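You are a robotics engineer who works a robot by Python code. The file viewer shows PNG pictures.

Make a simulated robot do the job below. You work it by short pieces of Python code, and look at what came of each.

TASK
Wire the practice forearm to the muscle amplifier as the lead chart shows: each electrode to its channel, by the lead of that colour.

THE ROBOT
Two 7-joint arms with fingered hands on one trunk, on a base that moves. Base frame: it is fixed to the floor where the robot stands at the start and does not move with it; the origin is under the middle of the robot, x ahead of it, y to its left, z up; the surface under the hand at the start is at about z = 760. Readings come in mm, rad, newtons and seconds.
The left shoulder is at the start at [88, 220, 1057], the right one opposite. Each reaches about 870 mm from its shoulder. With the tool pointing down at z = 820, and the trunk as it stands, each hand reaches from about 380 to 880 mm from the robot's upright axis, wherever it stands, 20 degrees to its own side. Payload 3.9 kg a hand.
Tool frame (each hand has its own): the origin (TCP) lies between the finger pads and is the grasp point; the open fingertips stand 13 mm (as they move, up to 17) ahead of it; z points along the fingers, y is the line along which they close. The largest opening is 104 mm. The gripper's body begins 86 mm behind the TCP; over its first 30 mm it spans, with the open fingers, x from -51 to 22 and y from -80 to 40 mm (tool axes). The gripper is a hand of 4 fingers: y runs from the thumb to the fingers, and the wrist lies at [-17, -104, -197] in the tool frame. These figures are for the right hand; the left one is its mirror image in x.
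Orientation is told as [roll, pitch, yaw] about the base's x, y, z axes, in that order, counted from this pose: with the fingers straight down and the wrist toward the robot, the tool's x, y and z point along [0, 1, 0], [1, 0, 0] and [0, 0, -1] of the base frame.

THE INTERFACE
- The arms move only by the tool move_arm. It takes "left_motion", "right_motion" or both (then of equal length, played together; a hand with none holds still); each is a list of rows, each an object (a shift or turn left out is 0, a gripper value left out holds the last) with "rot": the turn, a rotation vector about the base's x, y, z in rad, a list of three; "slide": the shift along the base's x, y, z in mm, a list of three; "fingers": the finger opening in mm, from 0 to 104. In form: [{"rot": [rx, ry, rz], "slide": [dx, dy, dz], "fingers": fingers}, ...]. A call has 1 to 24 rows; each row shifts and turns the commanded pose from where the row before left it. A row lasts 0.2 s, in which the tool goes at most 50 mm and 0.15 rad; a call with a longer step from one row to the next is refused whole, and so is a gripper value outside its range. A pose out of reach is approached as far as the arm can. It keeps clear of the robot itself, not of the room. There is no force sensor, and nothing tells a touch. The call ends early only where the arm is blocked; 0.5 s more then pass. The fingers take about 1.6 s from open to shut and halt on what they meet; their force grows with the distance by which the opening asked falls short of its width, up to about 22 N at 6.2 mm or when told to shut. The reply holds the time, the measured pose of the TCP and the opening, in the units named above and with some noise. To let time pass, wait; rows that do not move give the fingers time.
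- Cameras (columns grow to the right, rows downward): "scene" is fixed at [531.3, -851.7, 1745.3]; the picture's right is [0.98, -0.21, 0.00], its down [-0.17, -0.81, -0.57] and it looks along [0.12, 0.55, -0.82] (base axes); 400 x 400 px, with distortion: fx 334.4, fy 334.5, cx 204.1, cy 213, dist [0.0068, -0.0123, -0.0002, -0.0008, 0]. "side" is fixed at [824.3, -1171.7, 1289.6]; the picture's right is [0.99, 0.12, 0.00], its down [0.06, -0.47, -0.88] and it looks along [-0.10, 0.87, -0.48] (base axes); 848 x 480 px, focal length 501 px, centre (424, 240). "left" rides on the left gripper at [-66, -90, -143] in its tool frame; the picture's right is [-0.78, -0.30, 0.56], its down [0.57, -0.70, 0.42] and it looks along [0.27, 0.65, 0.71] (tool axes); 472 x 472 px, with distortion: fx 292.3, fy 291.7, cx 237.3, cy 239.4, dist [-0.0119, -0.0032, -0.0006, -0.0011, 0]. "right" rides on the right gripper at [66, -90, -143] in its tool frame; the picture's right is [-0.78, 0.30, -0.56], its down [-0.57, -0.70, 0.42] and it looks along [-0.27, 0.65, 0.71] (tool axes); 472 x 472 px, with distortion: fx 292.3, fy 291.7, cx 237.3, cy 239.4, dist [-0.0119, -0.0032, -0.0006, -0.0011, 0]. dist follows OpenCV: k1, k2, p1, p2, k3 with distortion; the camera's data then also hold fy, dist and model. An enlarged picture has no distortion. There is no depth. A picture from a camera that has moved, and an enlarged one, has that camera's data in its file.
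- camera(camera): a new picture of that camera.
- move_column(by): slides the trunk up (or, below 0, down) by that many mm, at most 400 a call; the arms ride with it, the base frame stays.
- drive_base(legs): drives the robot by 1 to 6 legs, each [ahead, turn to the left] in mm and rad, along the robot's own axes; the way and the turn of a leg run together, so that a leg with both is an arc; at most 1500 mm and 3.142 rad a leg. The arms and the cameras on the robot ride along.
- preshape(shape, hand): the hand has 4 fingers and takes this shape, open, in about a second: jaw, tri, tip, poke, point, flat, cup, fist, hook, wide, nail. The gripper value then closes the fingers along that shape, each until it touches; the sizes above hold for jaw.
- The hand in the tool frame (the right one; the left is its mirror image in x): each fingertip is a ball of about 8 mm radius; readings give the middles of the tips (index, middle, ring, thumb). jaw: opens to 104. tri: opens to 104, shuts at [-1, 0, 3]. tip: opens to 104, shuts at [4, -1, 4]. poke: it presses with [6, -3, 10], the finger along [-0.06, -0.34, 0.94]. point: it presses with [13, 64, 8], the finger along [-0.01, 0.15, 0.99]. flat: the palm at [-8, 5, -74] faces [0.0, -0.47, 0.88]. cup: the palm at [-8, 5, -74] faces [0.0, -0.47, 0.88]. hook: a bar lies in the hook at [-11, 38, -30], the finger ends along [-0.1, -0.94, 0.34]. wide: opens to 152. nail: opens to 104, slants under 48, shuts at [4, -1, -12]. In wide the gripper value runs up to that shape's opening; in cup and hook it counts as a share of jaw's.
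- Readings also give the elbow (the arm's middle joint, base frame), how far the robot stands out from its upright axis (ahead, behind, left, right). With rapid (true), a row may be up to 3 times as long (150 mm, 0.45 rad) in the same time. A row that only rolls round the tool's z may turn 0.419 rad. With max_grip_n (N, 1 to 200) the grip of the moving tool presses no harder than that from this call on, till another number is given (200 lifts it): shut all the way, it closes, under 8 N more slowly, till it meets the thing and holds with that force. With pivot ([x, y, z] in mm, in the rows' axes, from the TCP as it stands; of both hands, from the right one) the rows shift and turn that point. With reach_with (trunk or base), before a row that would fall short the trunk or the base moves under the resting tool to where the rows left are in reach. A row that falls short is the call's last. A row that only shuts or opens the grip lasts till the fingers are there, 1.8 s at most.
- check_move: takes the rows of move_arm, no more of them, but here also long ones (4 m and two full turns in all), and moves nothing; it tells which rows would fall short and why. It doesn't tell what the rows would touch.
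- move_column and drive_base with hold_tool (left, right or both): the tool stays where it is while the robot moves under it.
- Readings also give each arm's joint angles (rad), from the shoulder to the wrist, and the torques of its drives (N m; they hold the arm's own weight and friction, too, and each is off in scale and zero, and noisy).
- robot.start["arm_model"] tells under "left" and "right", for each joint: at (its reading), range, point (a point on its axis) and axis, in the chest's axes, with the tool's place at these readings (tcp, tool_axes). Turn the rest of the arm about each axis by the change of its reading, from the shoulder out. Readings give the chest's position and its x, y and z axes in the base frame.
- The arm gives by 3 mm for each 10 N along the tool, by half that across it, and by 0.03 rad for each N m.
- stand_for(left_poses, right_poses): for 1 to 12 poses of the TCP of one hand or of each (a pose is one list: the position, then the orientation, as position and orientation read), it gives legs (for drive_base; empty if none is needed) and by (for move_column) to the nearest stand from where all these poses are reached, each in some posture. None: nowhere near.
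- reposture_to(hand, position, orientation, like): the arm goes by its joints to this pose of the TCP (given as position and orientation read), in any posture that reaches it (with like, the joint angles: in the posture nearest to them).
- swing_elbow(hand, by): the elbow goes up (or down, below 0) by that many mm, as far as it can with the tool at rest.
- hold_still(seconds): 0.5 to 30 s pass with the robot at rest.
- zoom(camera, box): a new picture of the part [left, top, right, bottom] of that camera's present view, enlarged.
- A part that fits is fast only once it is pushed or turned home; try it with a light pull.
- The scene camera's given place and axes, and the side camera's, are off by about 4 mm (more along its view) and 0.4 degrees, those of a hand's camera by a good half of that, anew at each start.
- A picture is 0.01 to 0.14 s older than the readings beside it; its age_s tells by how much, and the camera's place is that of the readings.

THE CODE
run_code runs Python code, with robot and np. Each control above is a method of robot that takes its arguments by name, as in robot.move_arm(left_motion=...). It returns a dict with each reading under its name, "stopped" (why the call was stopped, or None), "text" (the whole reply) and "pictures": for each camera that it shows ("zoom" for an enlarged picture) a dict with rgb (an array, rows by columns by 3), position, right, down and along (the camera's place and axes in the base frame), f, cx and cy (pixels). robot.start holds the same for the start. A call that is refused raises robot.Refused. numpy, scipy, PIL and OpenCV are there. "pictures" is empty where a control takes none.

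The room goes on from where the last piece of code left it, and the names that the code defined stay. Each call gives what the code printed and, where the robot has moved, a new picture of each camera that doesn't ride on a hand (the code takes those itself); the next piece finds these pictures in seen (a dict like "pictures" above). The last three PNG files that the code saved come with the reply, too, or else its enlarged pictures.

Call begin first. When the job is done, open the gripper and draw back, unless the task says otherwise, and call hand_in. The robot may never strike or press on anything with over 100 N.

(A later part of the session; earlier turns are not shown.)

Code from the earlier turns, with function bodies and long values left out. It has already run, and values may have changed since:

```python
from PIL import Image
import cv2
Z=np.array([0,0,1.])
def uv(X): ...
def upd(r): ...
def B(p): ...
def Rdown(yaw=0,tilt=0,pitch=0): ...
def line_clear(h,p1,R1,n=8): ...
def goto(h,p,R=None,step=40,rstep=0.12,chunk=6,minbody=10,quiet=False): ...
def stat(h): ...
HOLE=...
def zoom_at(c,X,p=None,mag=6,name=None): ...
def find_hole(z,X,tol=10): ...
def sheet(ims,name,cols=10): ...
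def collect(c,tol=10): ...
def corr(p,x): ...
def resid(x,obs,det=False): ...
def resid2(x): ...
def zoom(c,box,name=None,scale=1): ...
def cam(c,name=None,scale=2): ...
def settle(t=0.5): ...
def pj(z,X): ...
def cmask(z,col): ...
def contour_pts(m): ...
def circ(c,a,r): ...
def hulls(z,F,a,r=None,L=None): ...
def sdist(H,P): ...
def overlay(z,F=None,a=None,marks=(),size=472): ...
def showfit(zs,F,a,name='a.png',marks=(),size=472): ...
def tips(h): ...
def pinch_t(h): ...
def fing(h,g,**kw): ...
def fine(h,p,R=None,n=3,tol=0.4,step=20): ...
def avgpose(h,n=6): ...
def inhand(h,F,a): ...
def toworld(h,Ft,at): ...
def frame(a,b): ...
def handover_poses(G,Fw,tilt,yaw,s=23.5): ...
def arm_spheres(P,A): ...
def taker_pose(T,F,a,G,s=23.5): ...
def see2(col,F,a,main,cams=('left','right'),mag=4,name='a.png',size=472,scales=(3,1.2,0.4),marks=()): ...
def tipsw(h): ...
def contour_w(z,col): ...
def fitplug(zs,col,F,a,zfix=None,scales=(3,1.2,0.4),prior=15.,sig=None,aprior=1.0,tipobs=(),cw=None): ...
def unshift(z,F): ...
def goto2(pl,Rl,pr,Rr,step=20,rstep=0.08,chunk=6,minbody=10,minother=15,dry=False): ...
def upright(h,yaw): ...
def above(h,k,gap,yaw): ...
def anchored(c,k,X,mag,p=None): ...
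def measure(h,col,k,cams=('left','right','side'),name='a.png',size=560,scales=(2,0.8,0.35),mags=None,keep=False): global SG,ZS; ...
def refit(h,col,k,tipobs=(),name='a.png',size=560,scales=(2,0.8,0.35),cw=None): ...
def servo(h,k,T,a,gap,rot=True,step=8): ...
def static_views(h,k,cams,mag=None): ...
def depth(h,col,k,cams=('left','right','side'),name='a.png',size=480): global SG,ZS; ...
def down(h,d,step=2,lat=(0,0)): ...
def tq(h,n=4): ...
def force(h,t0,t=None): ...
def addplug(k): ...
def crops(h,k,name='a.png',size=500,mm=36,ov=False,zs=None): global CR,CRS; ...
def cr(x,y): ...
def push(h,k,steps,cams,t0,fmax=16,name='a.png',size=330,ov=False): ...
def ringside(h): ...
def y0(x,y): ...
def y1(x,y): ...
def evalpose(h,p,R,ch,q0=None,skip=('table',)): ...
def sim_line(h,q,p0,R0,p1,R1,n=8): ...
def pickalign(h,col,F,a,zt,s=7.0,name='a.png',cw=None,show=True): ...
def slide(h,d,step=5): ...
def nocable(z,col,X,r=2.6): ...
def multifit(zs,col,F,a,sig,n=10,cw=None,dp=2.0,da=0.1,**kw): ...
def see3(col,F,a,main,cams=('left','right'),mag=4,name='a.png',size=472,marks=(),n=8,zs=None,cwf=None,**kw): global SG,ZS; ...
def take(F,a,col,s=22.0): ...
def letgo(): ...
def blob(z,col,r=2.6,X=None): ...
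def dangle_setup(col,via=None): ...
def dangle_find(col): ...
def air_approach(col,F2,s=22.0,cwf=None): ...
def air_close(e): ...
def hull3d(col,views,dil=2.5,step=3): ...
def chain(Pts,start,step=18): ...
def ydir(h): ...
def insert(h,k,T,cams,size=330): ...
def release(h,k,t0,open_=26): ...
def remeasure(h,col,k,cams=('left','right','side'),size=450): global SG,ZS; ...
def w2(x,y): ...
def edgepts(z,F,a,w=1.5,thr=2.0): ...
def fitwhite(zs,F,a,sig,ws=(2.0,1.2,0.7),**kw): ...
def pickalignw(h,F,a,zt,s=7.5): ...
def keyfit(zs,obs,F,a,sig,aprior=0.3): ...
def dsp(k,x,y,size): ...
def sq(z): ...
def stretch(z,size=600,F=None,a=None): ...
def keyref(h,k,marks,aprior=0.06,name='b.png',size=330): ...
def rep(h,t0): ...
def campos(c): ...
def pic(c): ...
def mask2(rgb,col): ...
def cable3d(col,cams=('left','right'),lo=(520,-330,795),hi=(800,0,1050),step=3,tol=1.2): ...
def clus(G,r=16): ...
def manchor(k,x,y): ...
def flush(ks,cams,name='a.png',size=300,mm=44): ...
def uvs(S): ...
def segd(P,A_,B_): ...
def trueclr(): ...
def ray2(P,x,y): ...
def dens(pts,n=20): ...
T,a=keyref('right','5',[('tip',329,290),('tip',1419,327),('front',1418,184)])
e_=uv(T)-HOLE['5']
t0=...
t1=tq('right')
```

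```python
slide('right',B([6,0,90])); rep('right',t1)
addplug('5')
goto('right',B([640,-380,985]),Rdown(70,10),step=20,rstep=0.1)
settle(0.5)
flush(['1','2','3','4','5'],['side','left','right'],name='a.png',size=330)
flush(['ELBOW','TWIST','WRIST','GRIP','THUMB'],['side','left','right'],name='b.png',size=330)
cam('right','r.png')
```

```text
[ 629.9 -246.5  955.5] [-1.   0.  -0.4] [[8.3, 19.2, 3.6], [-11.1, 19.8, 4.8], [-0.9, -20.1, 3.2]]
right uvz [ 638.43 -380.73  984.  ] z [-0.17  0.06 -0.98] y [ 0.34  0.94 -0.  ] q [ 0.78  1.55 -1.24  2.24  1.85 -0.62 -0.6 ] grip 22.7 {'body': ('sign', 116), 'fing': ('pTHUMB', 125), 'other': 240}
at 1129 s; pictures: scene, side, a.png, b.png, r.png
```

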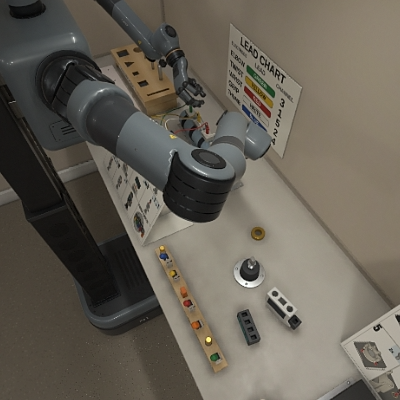

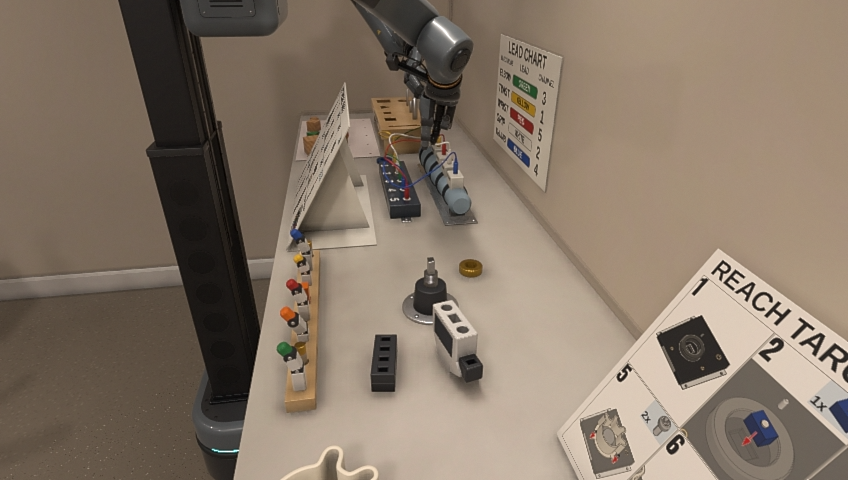

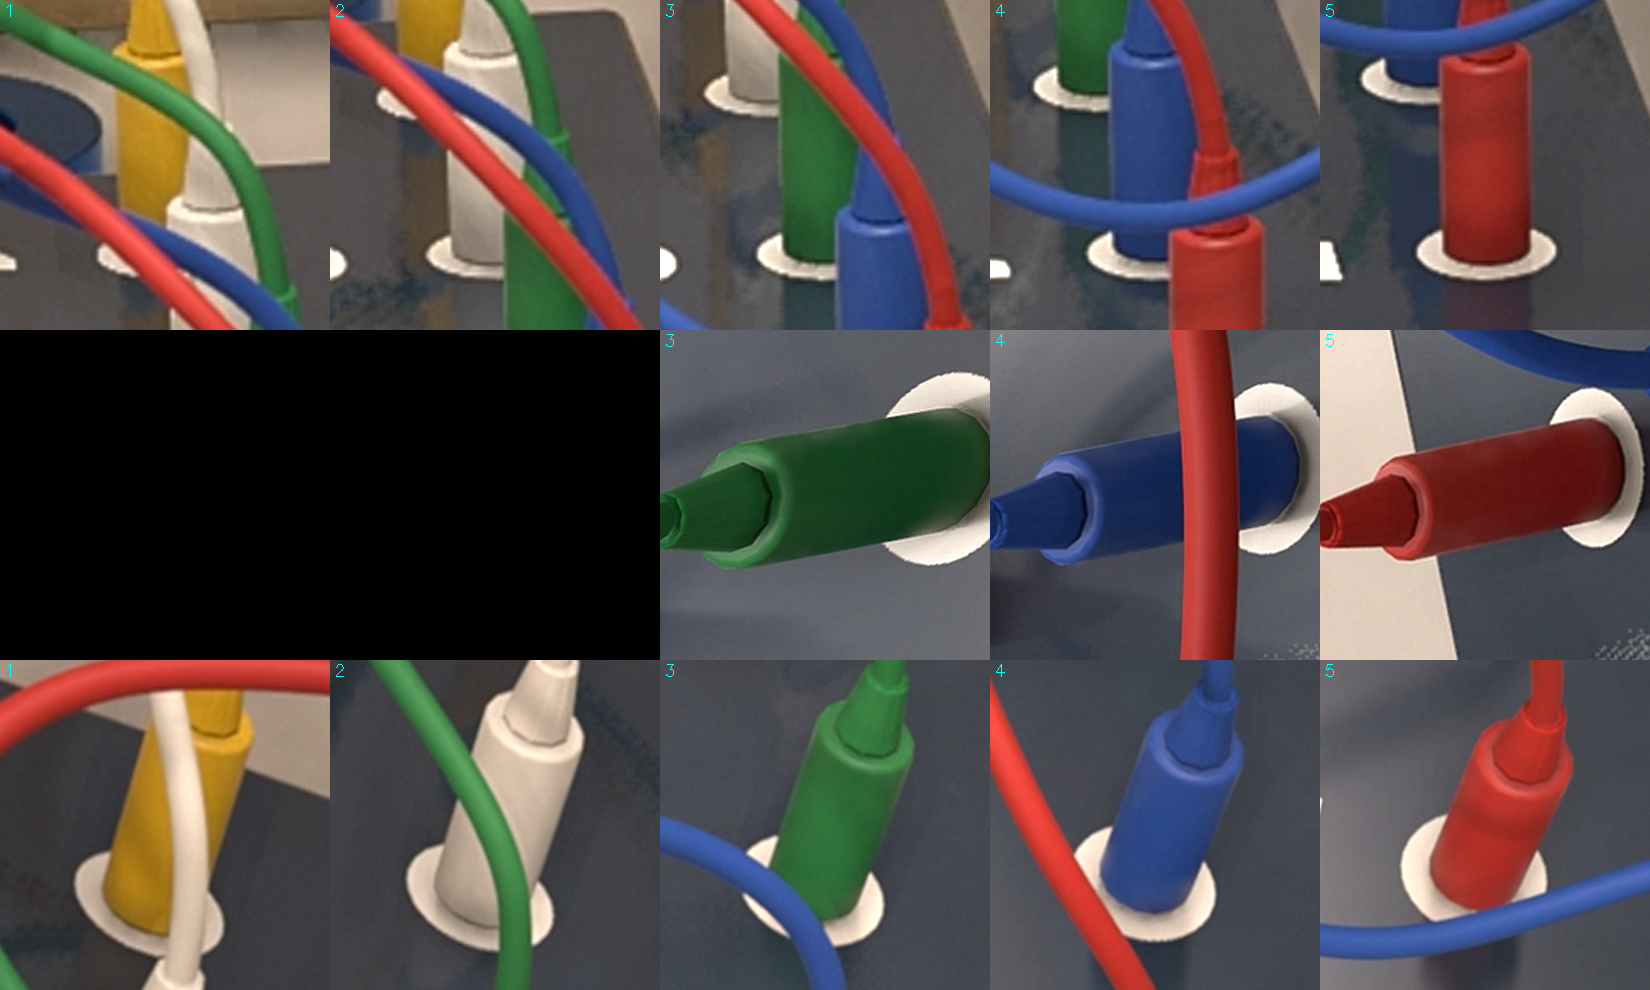

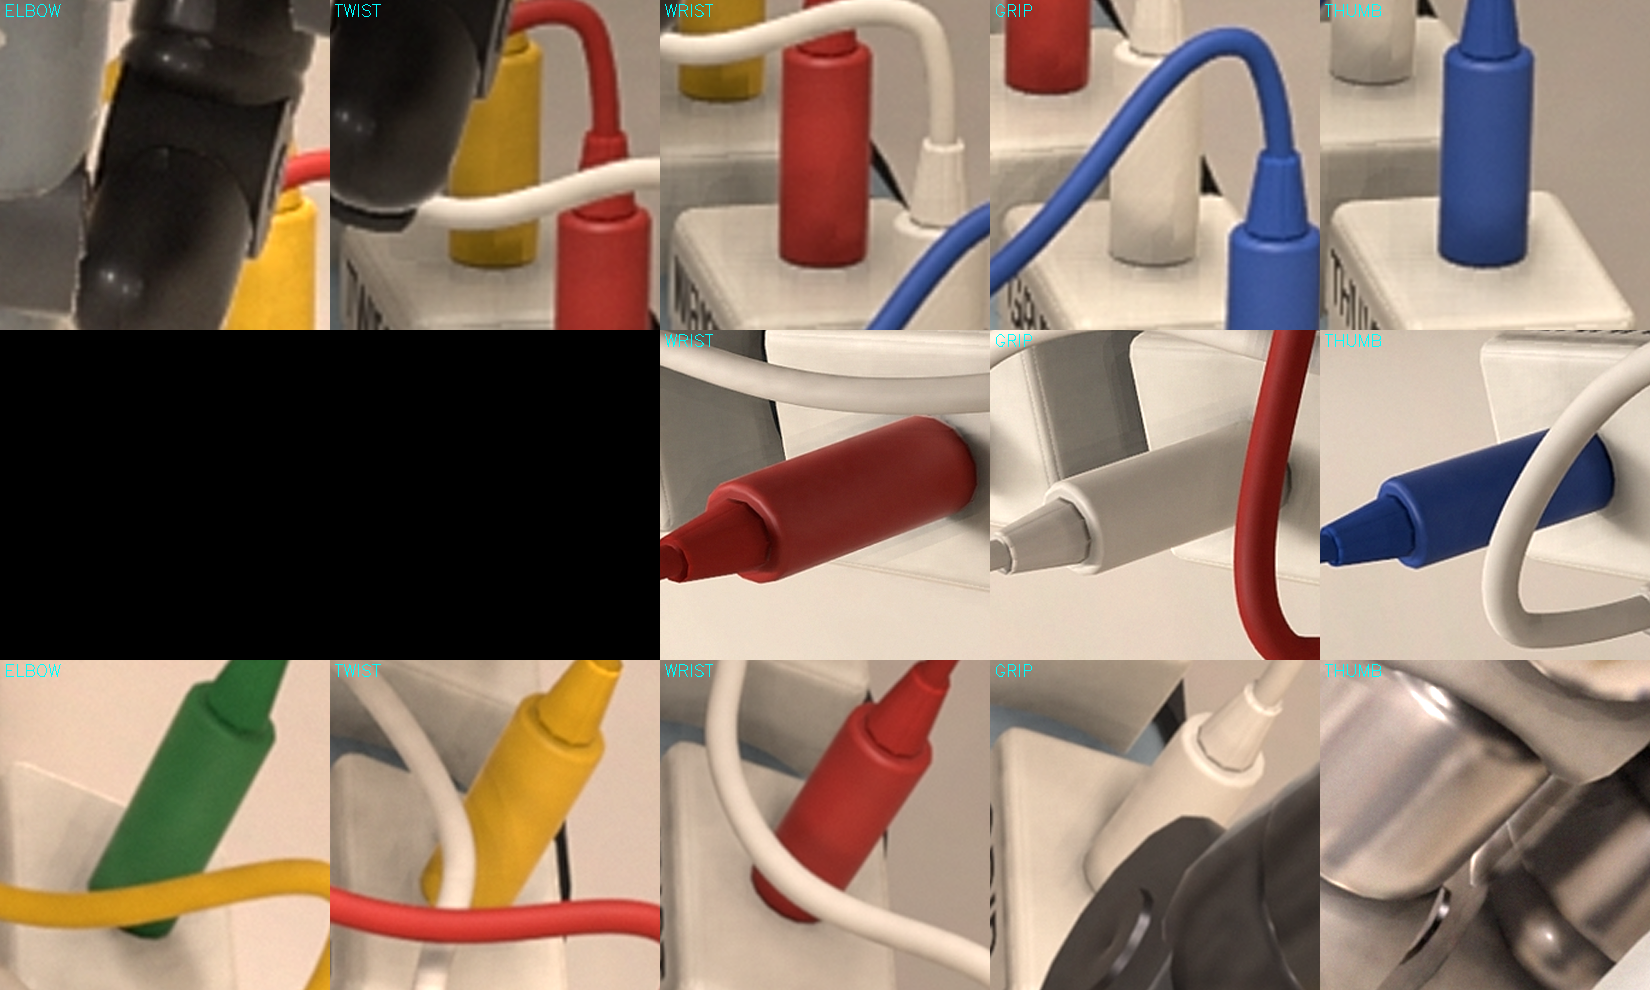

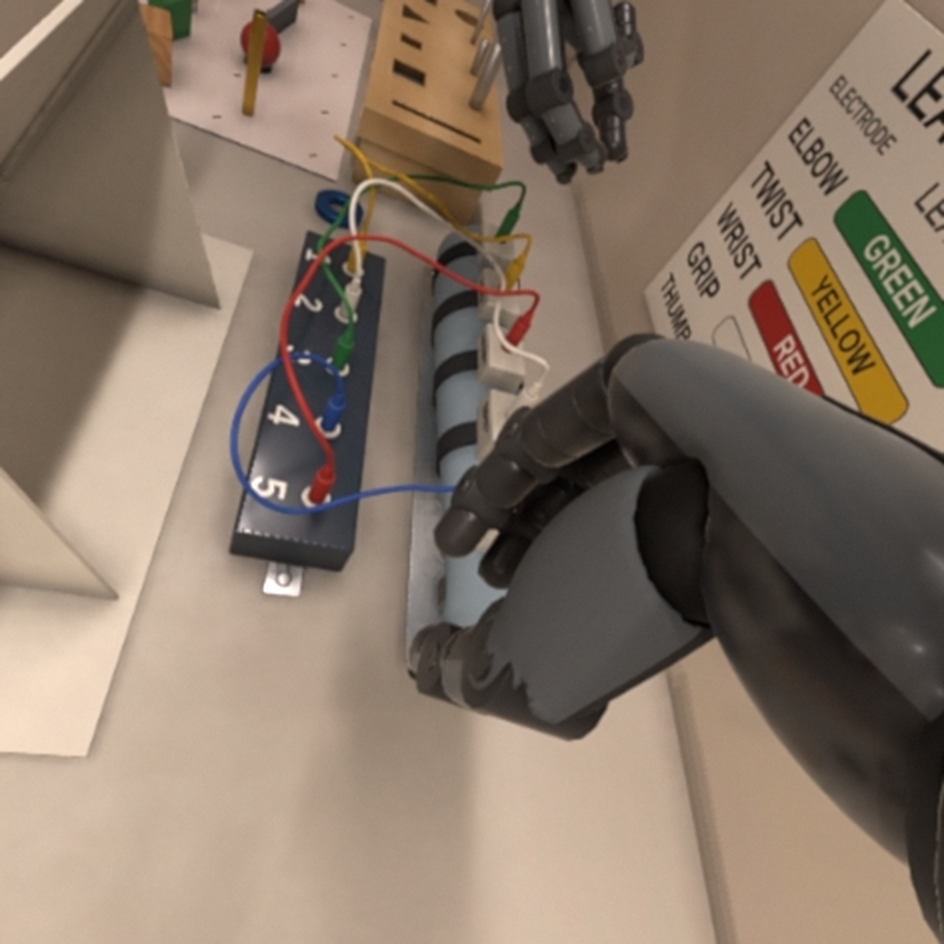

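```python
print(line_clear('left',B([740,60,1130]),Rdown(-55,15)))
goto('left',B([740,60,1130]),Rdown(-55,15),step=25,rstep=0.12)
goto('left',B([690,250,1130]),Rdown(-30,10),step=25,rstep=0.12)
goto('right',B([670,-560,1140]),Rdown(40,10),step=25,rstep=0.12)
fing('left',80,max_grip_n=200); fing('right',80,max_grip_n=200)
upd(robot.hold_still(seconds=3))
stat('left'); stat('right')
flush(['ELBOW','TWIST','WRIST','GRIP','THUMB'],['side','scene'],name='a.png',size=300)
s0=robot.start['pictures']
ims=[]
for c in ('side','scene'):
    a0=s0[c]['rgb']; a1=pic(c)['rgb']
    ims.append(np.hstack([a0,a1]))
W=max(i.shape[1] for i in ims)
Image.fromarray(np.vstack([np.pad(i,((0,0),(0,W-i.shape[1]),(0,0))) for i in ims])).save('b.png')
z1=zoom_at('scene',B([690,-120,830]),None,3.2); z2=zoom_at('scene',B([928,-110,990]),None,2.4)
Image.fromarray(np.hstack([cv2.resize(z1['rgb'],(800,800),interpolation=cv2.INTER_CUBIC),cv2.resize(z2['rgb'],(800,800),interpolation=cv2.INTER_CUBIC)])).save('c.png')
```

```text
{'ok': True, 'mg': 0.01, 'body': ('sign', 129), 'fing': ('pWRIST', 79), 'other': 271}
left uvz [ 739.79   59.57 1130.4 ] z [ 0.22  0.15 -0.97] y [ 0.57 -0.82  0.  ] q [ 2.23  1.71 -2.58  2.05 -1.12  0.37  2.38] grip 26.2 {'body': ('wall', 169), 'fing': ('chart', 147), 'other': 409}
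left uvz [ 690.2   249.45 1129.8 ] z [ 0.08  0.15 -0.99] y [ 0.87 -0.5  -0.01] q [ 1.82  2.22 -2.18  1.94 -1.15  0.63  2.34] grip 26.2 {'body': ('wall', 212), 'fing': ('wall', 196), 'other': 425}
right uvz [ 670.34 -558.7  1140.4 ] z [-0.11  0.13 -0.98] y [ 0.77  0.64 -0.  ] q [ 0.84  2.1  -1.06  2.12  2.48 -0.76 -0.72] grip 22.7 {'body': ('wall', 214), 'fing': ('wall', 204), 'other': 421}
left uvz [ 690.09  249.06 1130.1 ] z [ 0.08  0.15 -0.99] y [ 0.87 -0.5  -0.01] q [ 1.82  2.22 -2.18  1.94 -1.16  0.63  2.35] grip 81.5 {'body': ('wall', 212), 'fing': ('wall', 196), 'other': 421}
right uvz [ 670.52 -558.44 1140.1 ] z [-0.12  0.13 -0.98] y [ 0.76  0.64 -0.  ] q [ 0.84  2.1  -1.06  2.12  2.48 -0.76 -0.72] grip 80.4 {'body': ('wall', 214), 'fing': ('wall', 203), 'other': 421}
at 1144 s; pictures: scene, side, a.png, b.png, c.png
```

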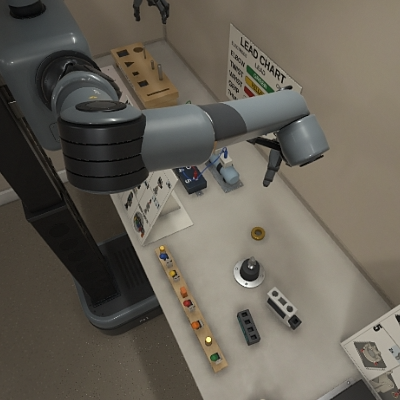

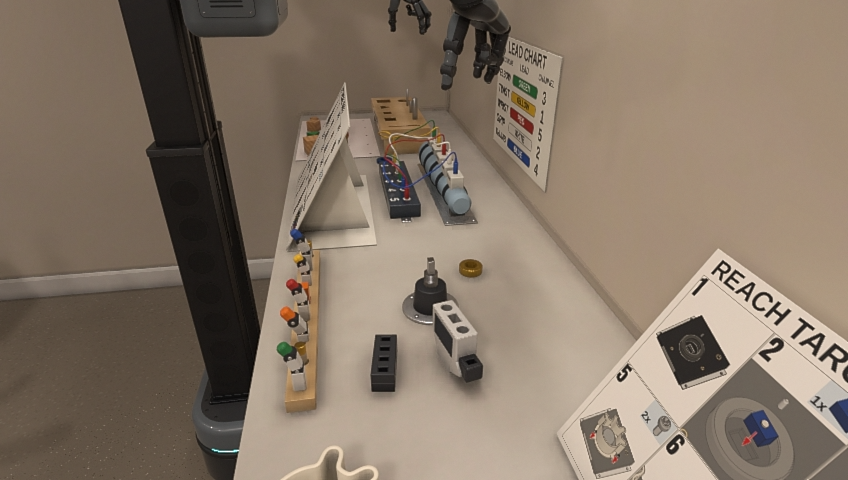

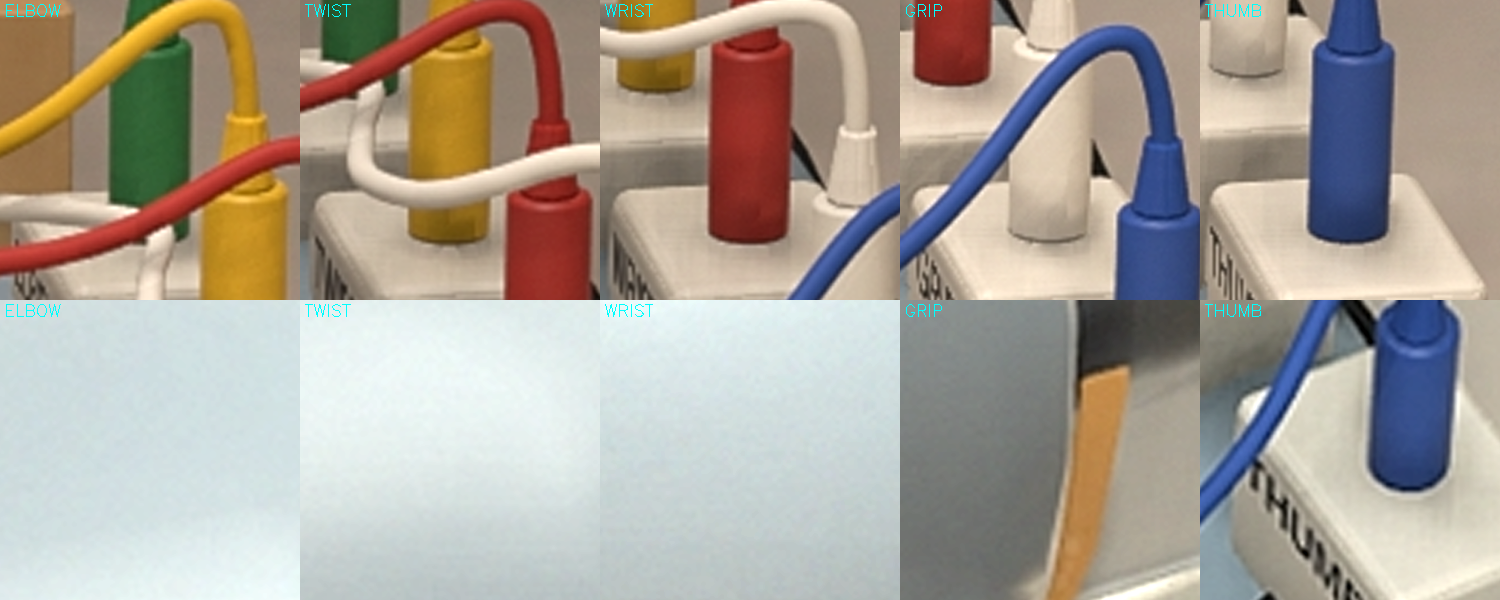

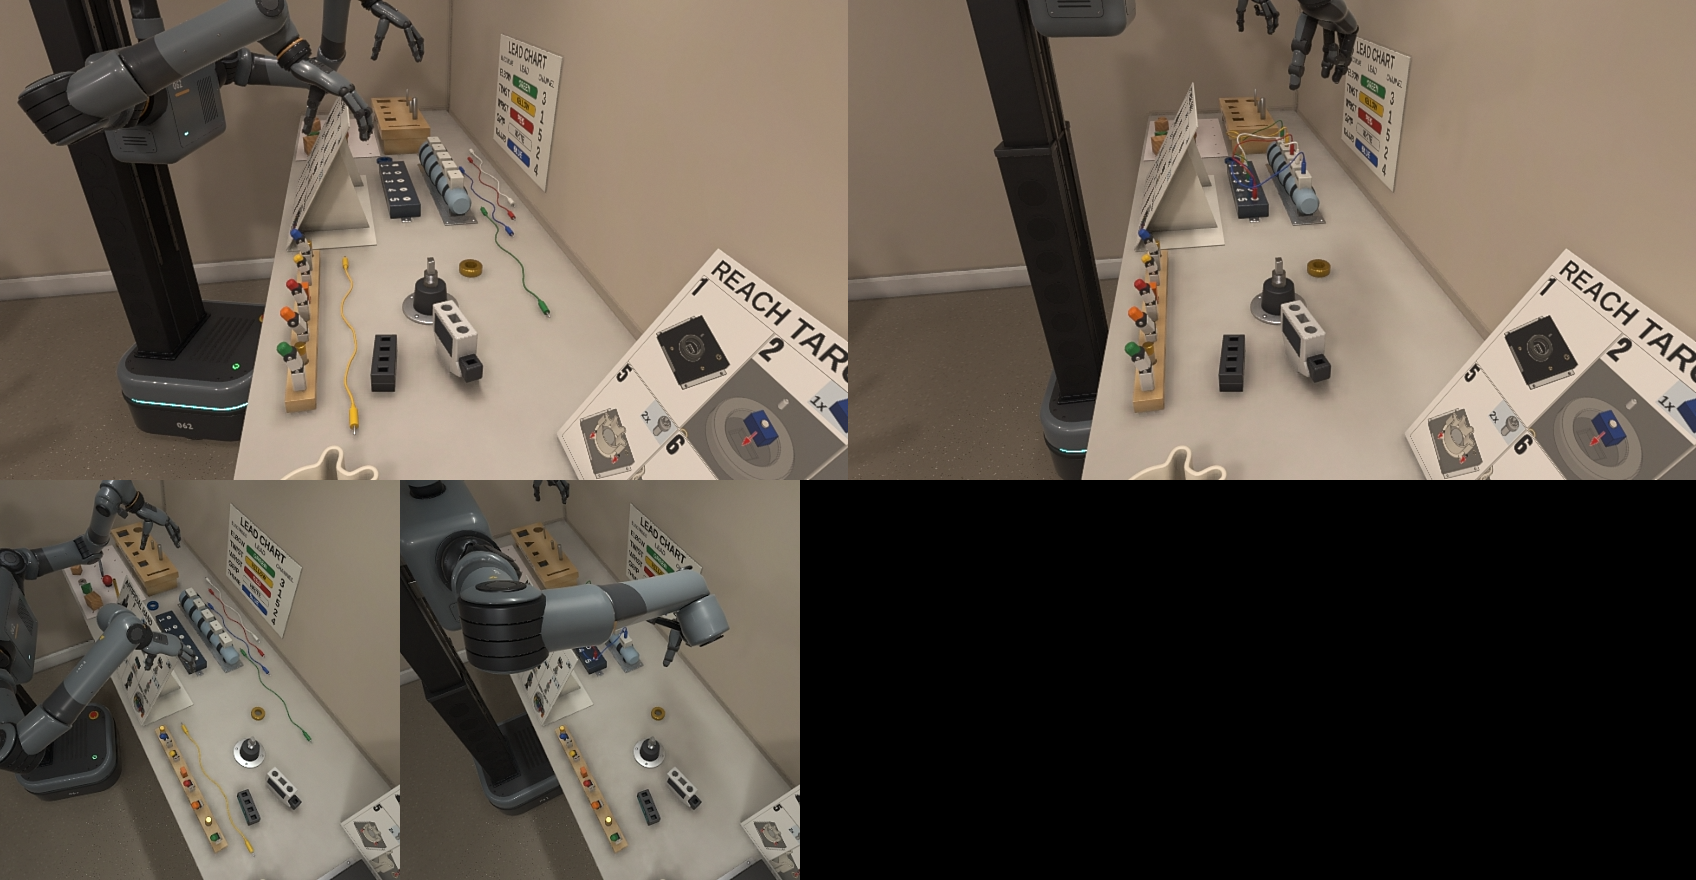

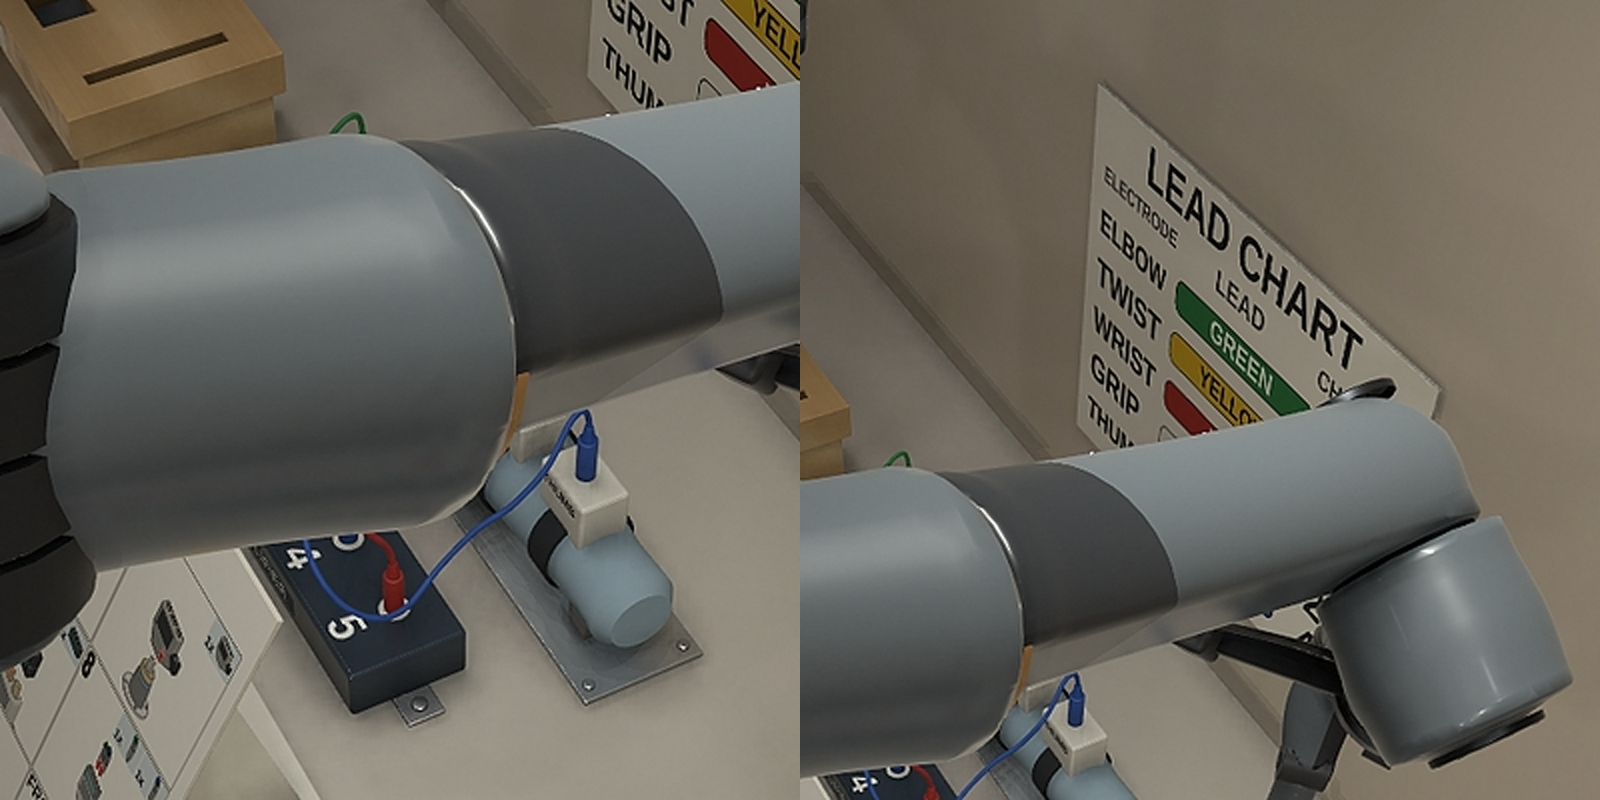

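```python
z1=zoom_at('right',B([670,-120,840]),None,2.6)
z2=zoom_at('side',B([670,-130,850]),None,5)
Image.fromarray(cv2.resize(z1['rgb'],(944,944),interpolation=cv2.INTER_CUBIC)).save('a.png')
Image.fromarray(z2['rgb']).save('b.png')
z3=zoom_at('side',B([928,-110,990]),None,2.6); Image.fromarray(z3['rgb']).save('c.png')
```

```text
at 1144 s; pictures: a.png, b.png, c.png
```

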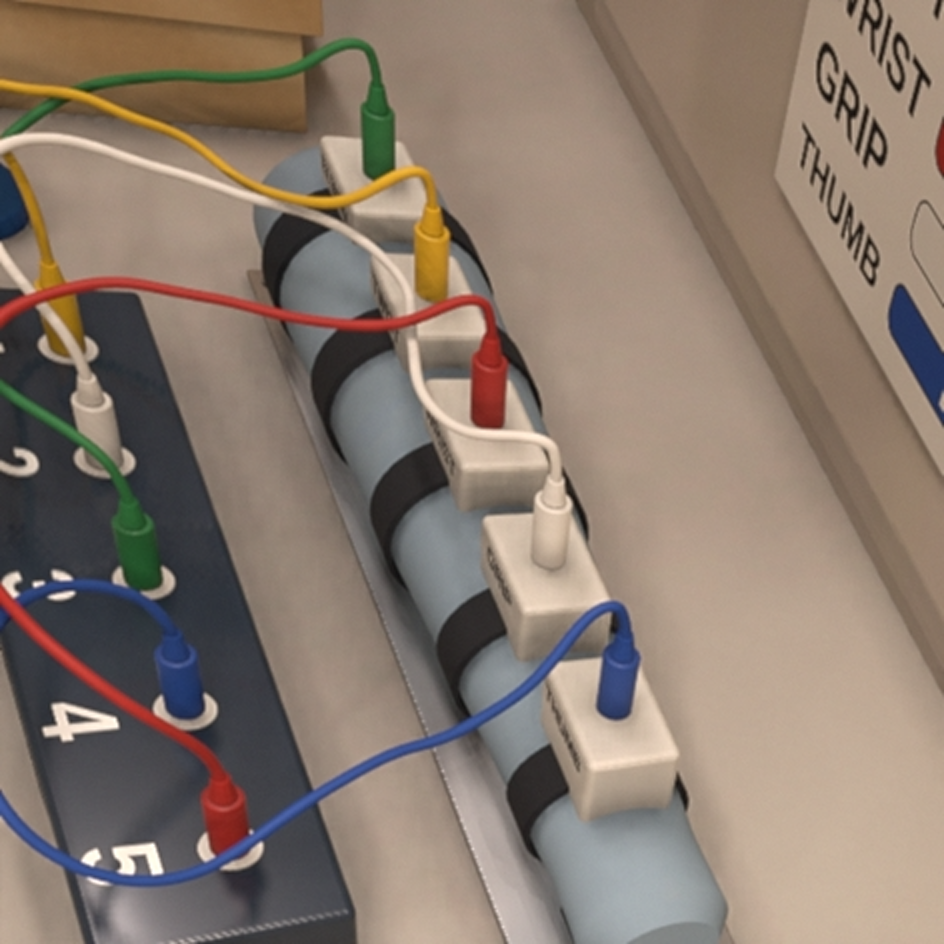

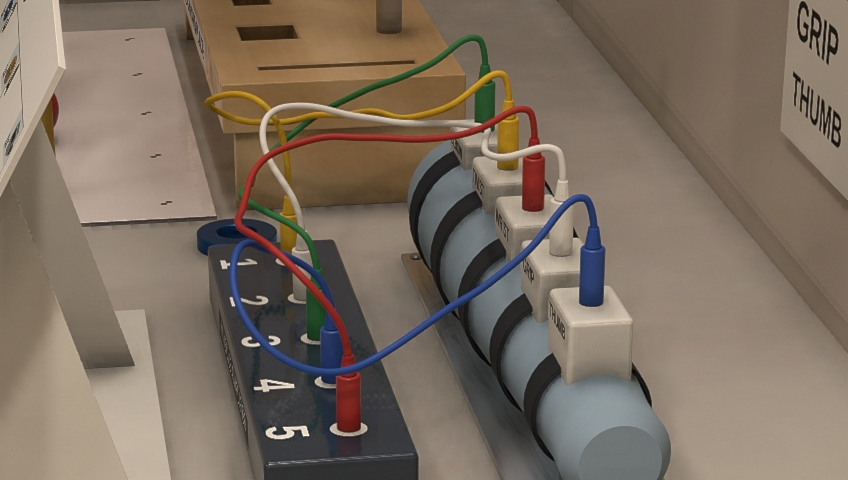

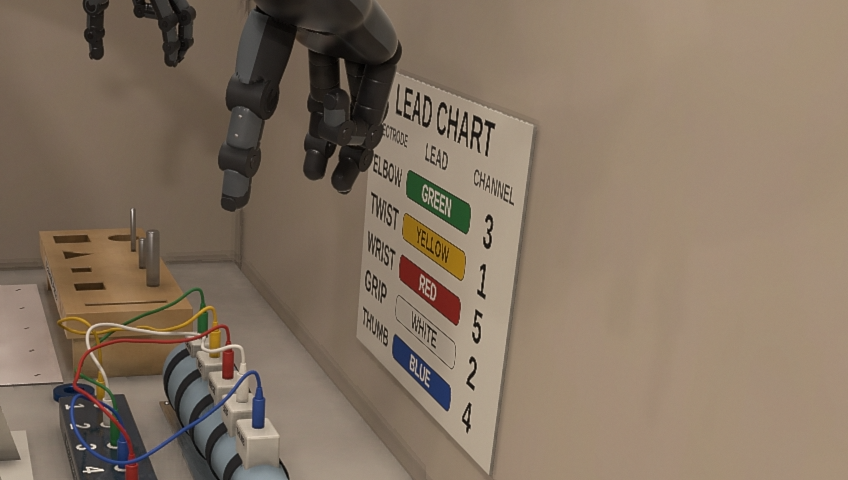

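Request:
hand_in()

```text
Handed in.
```

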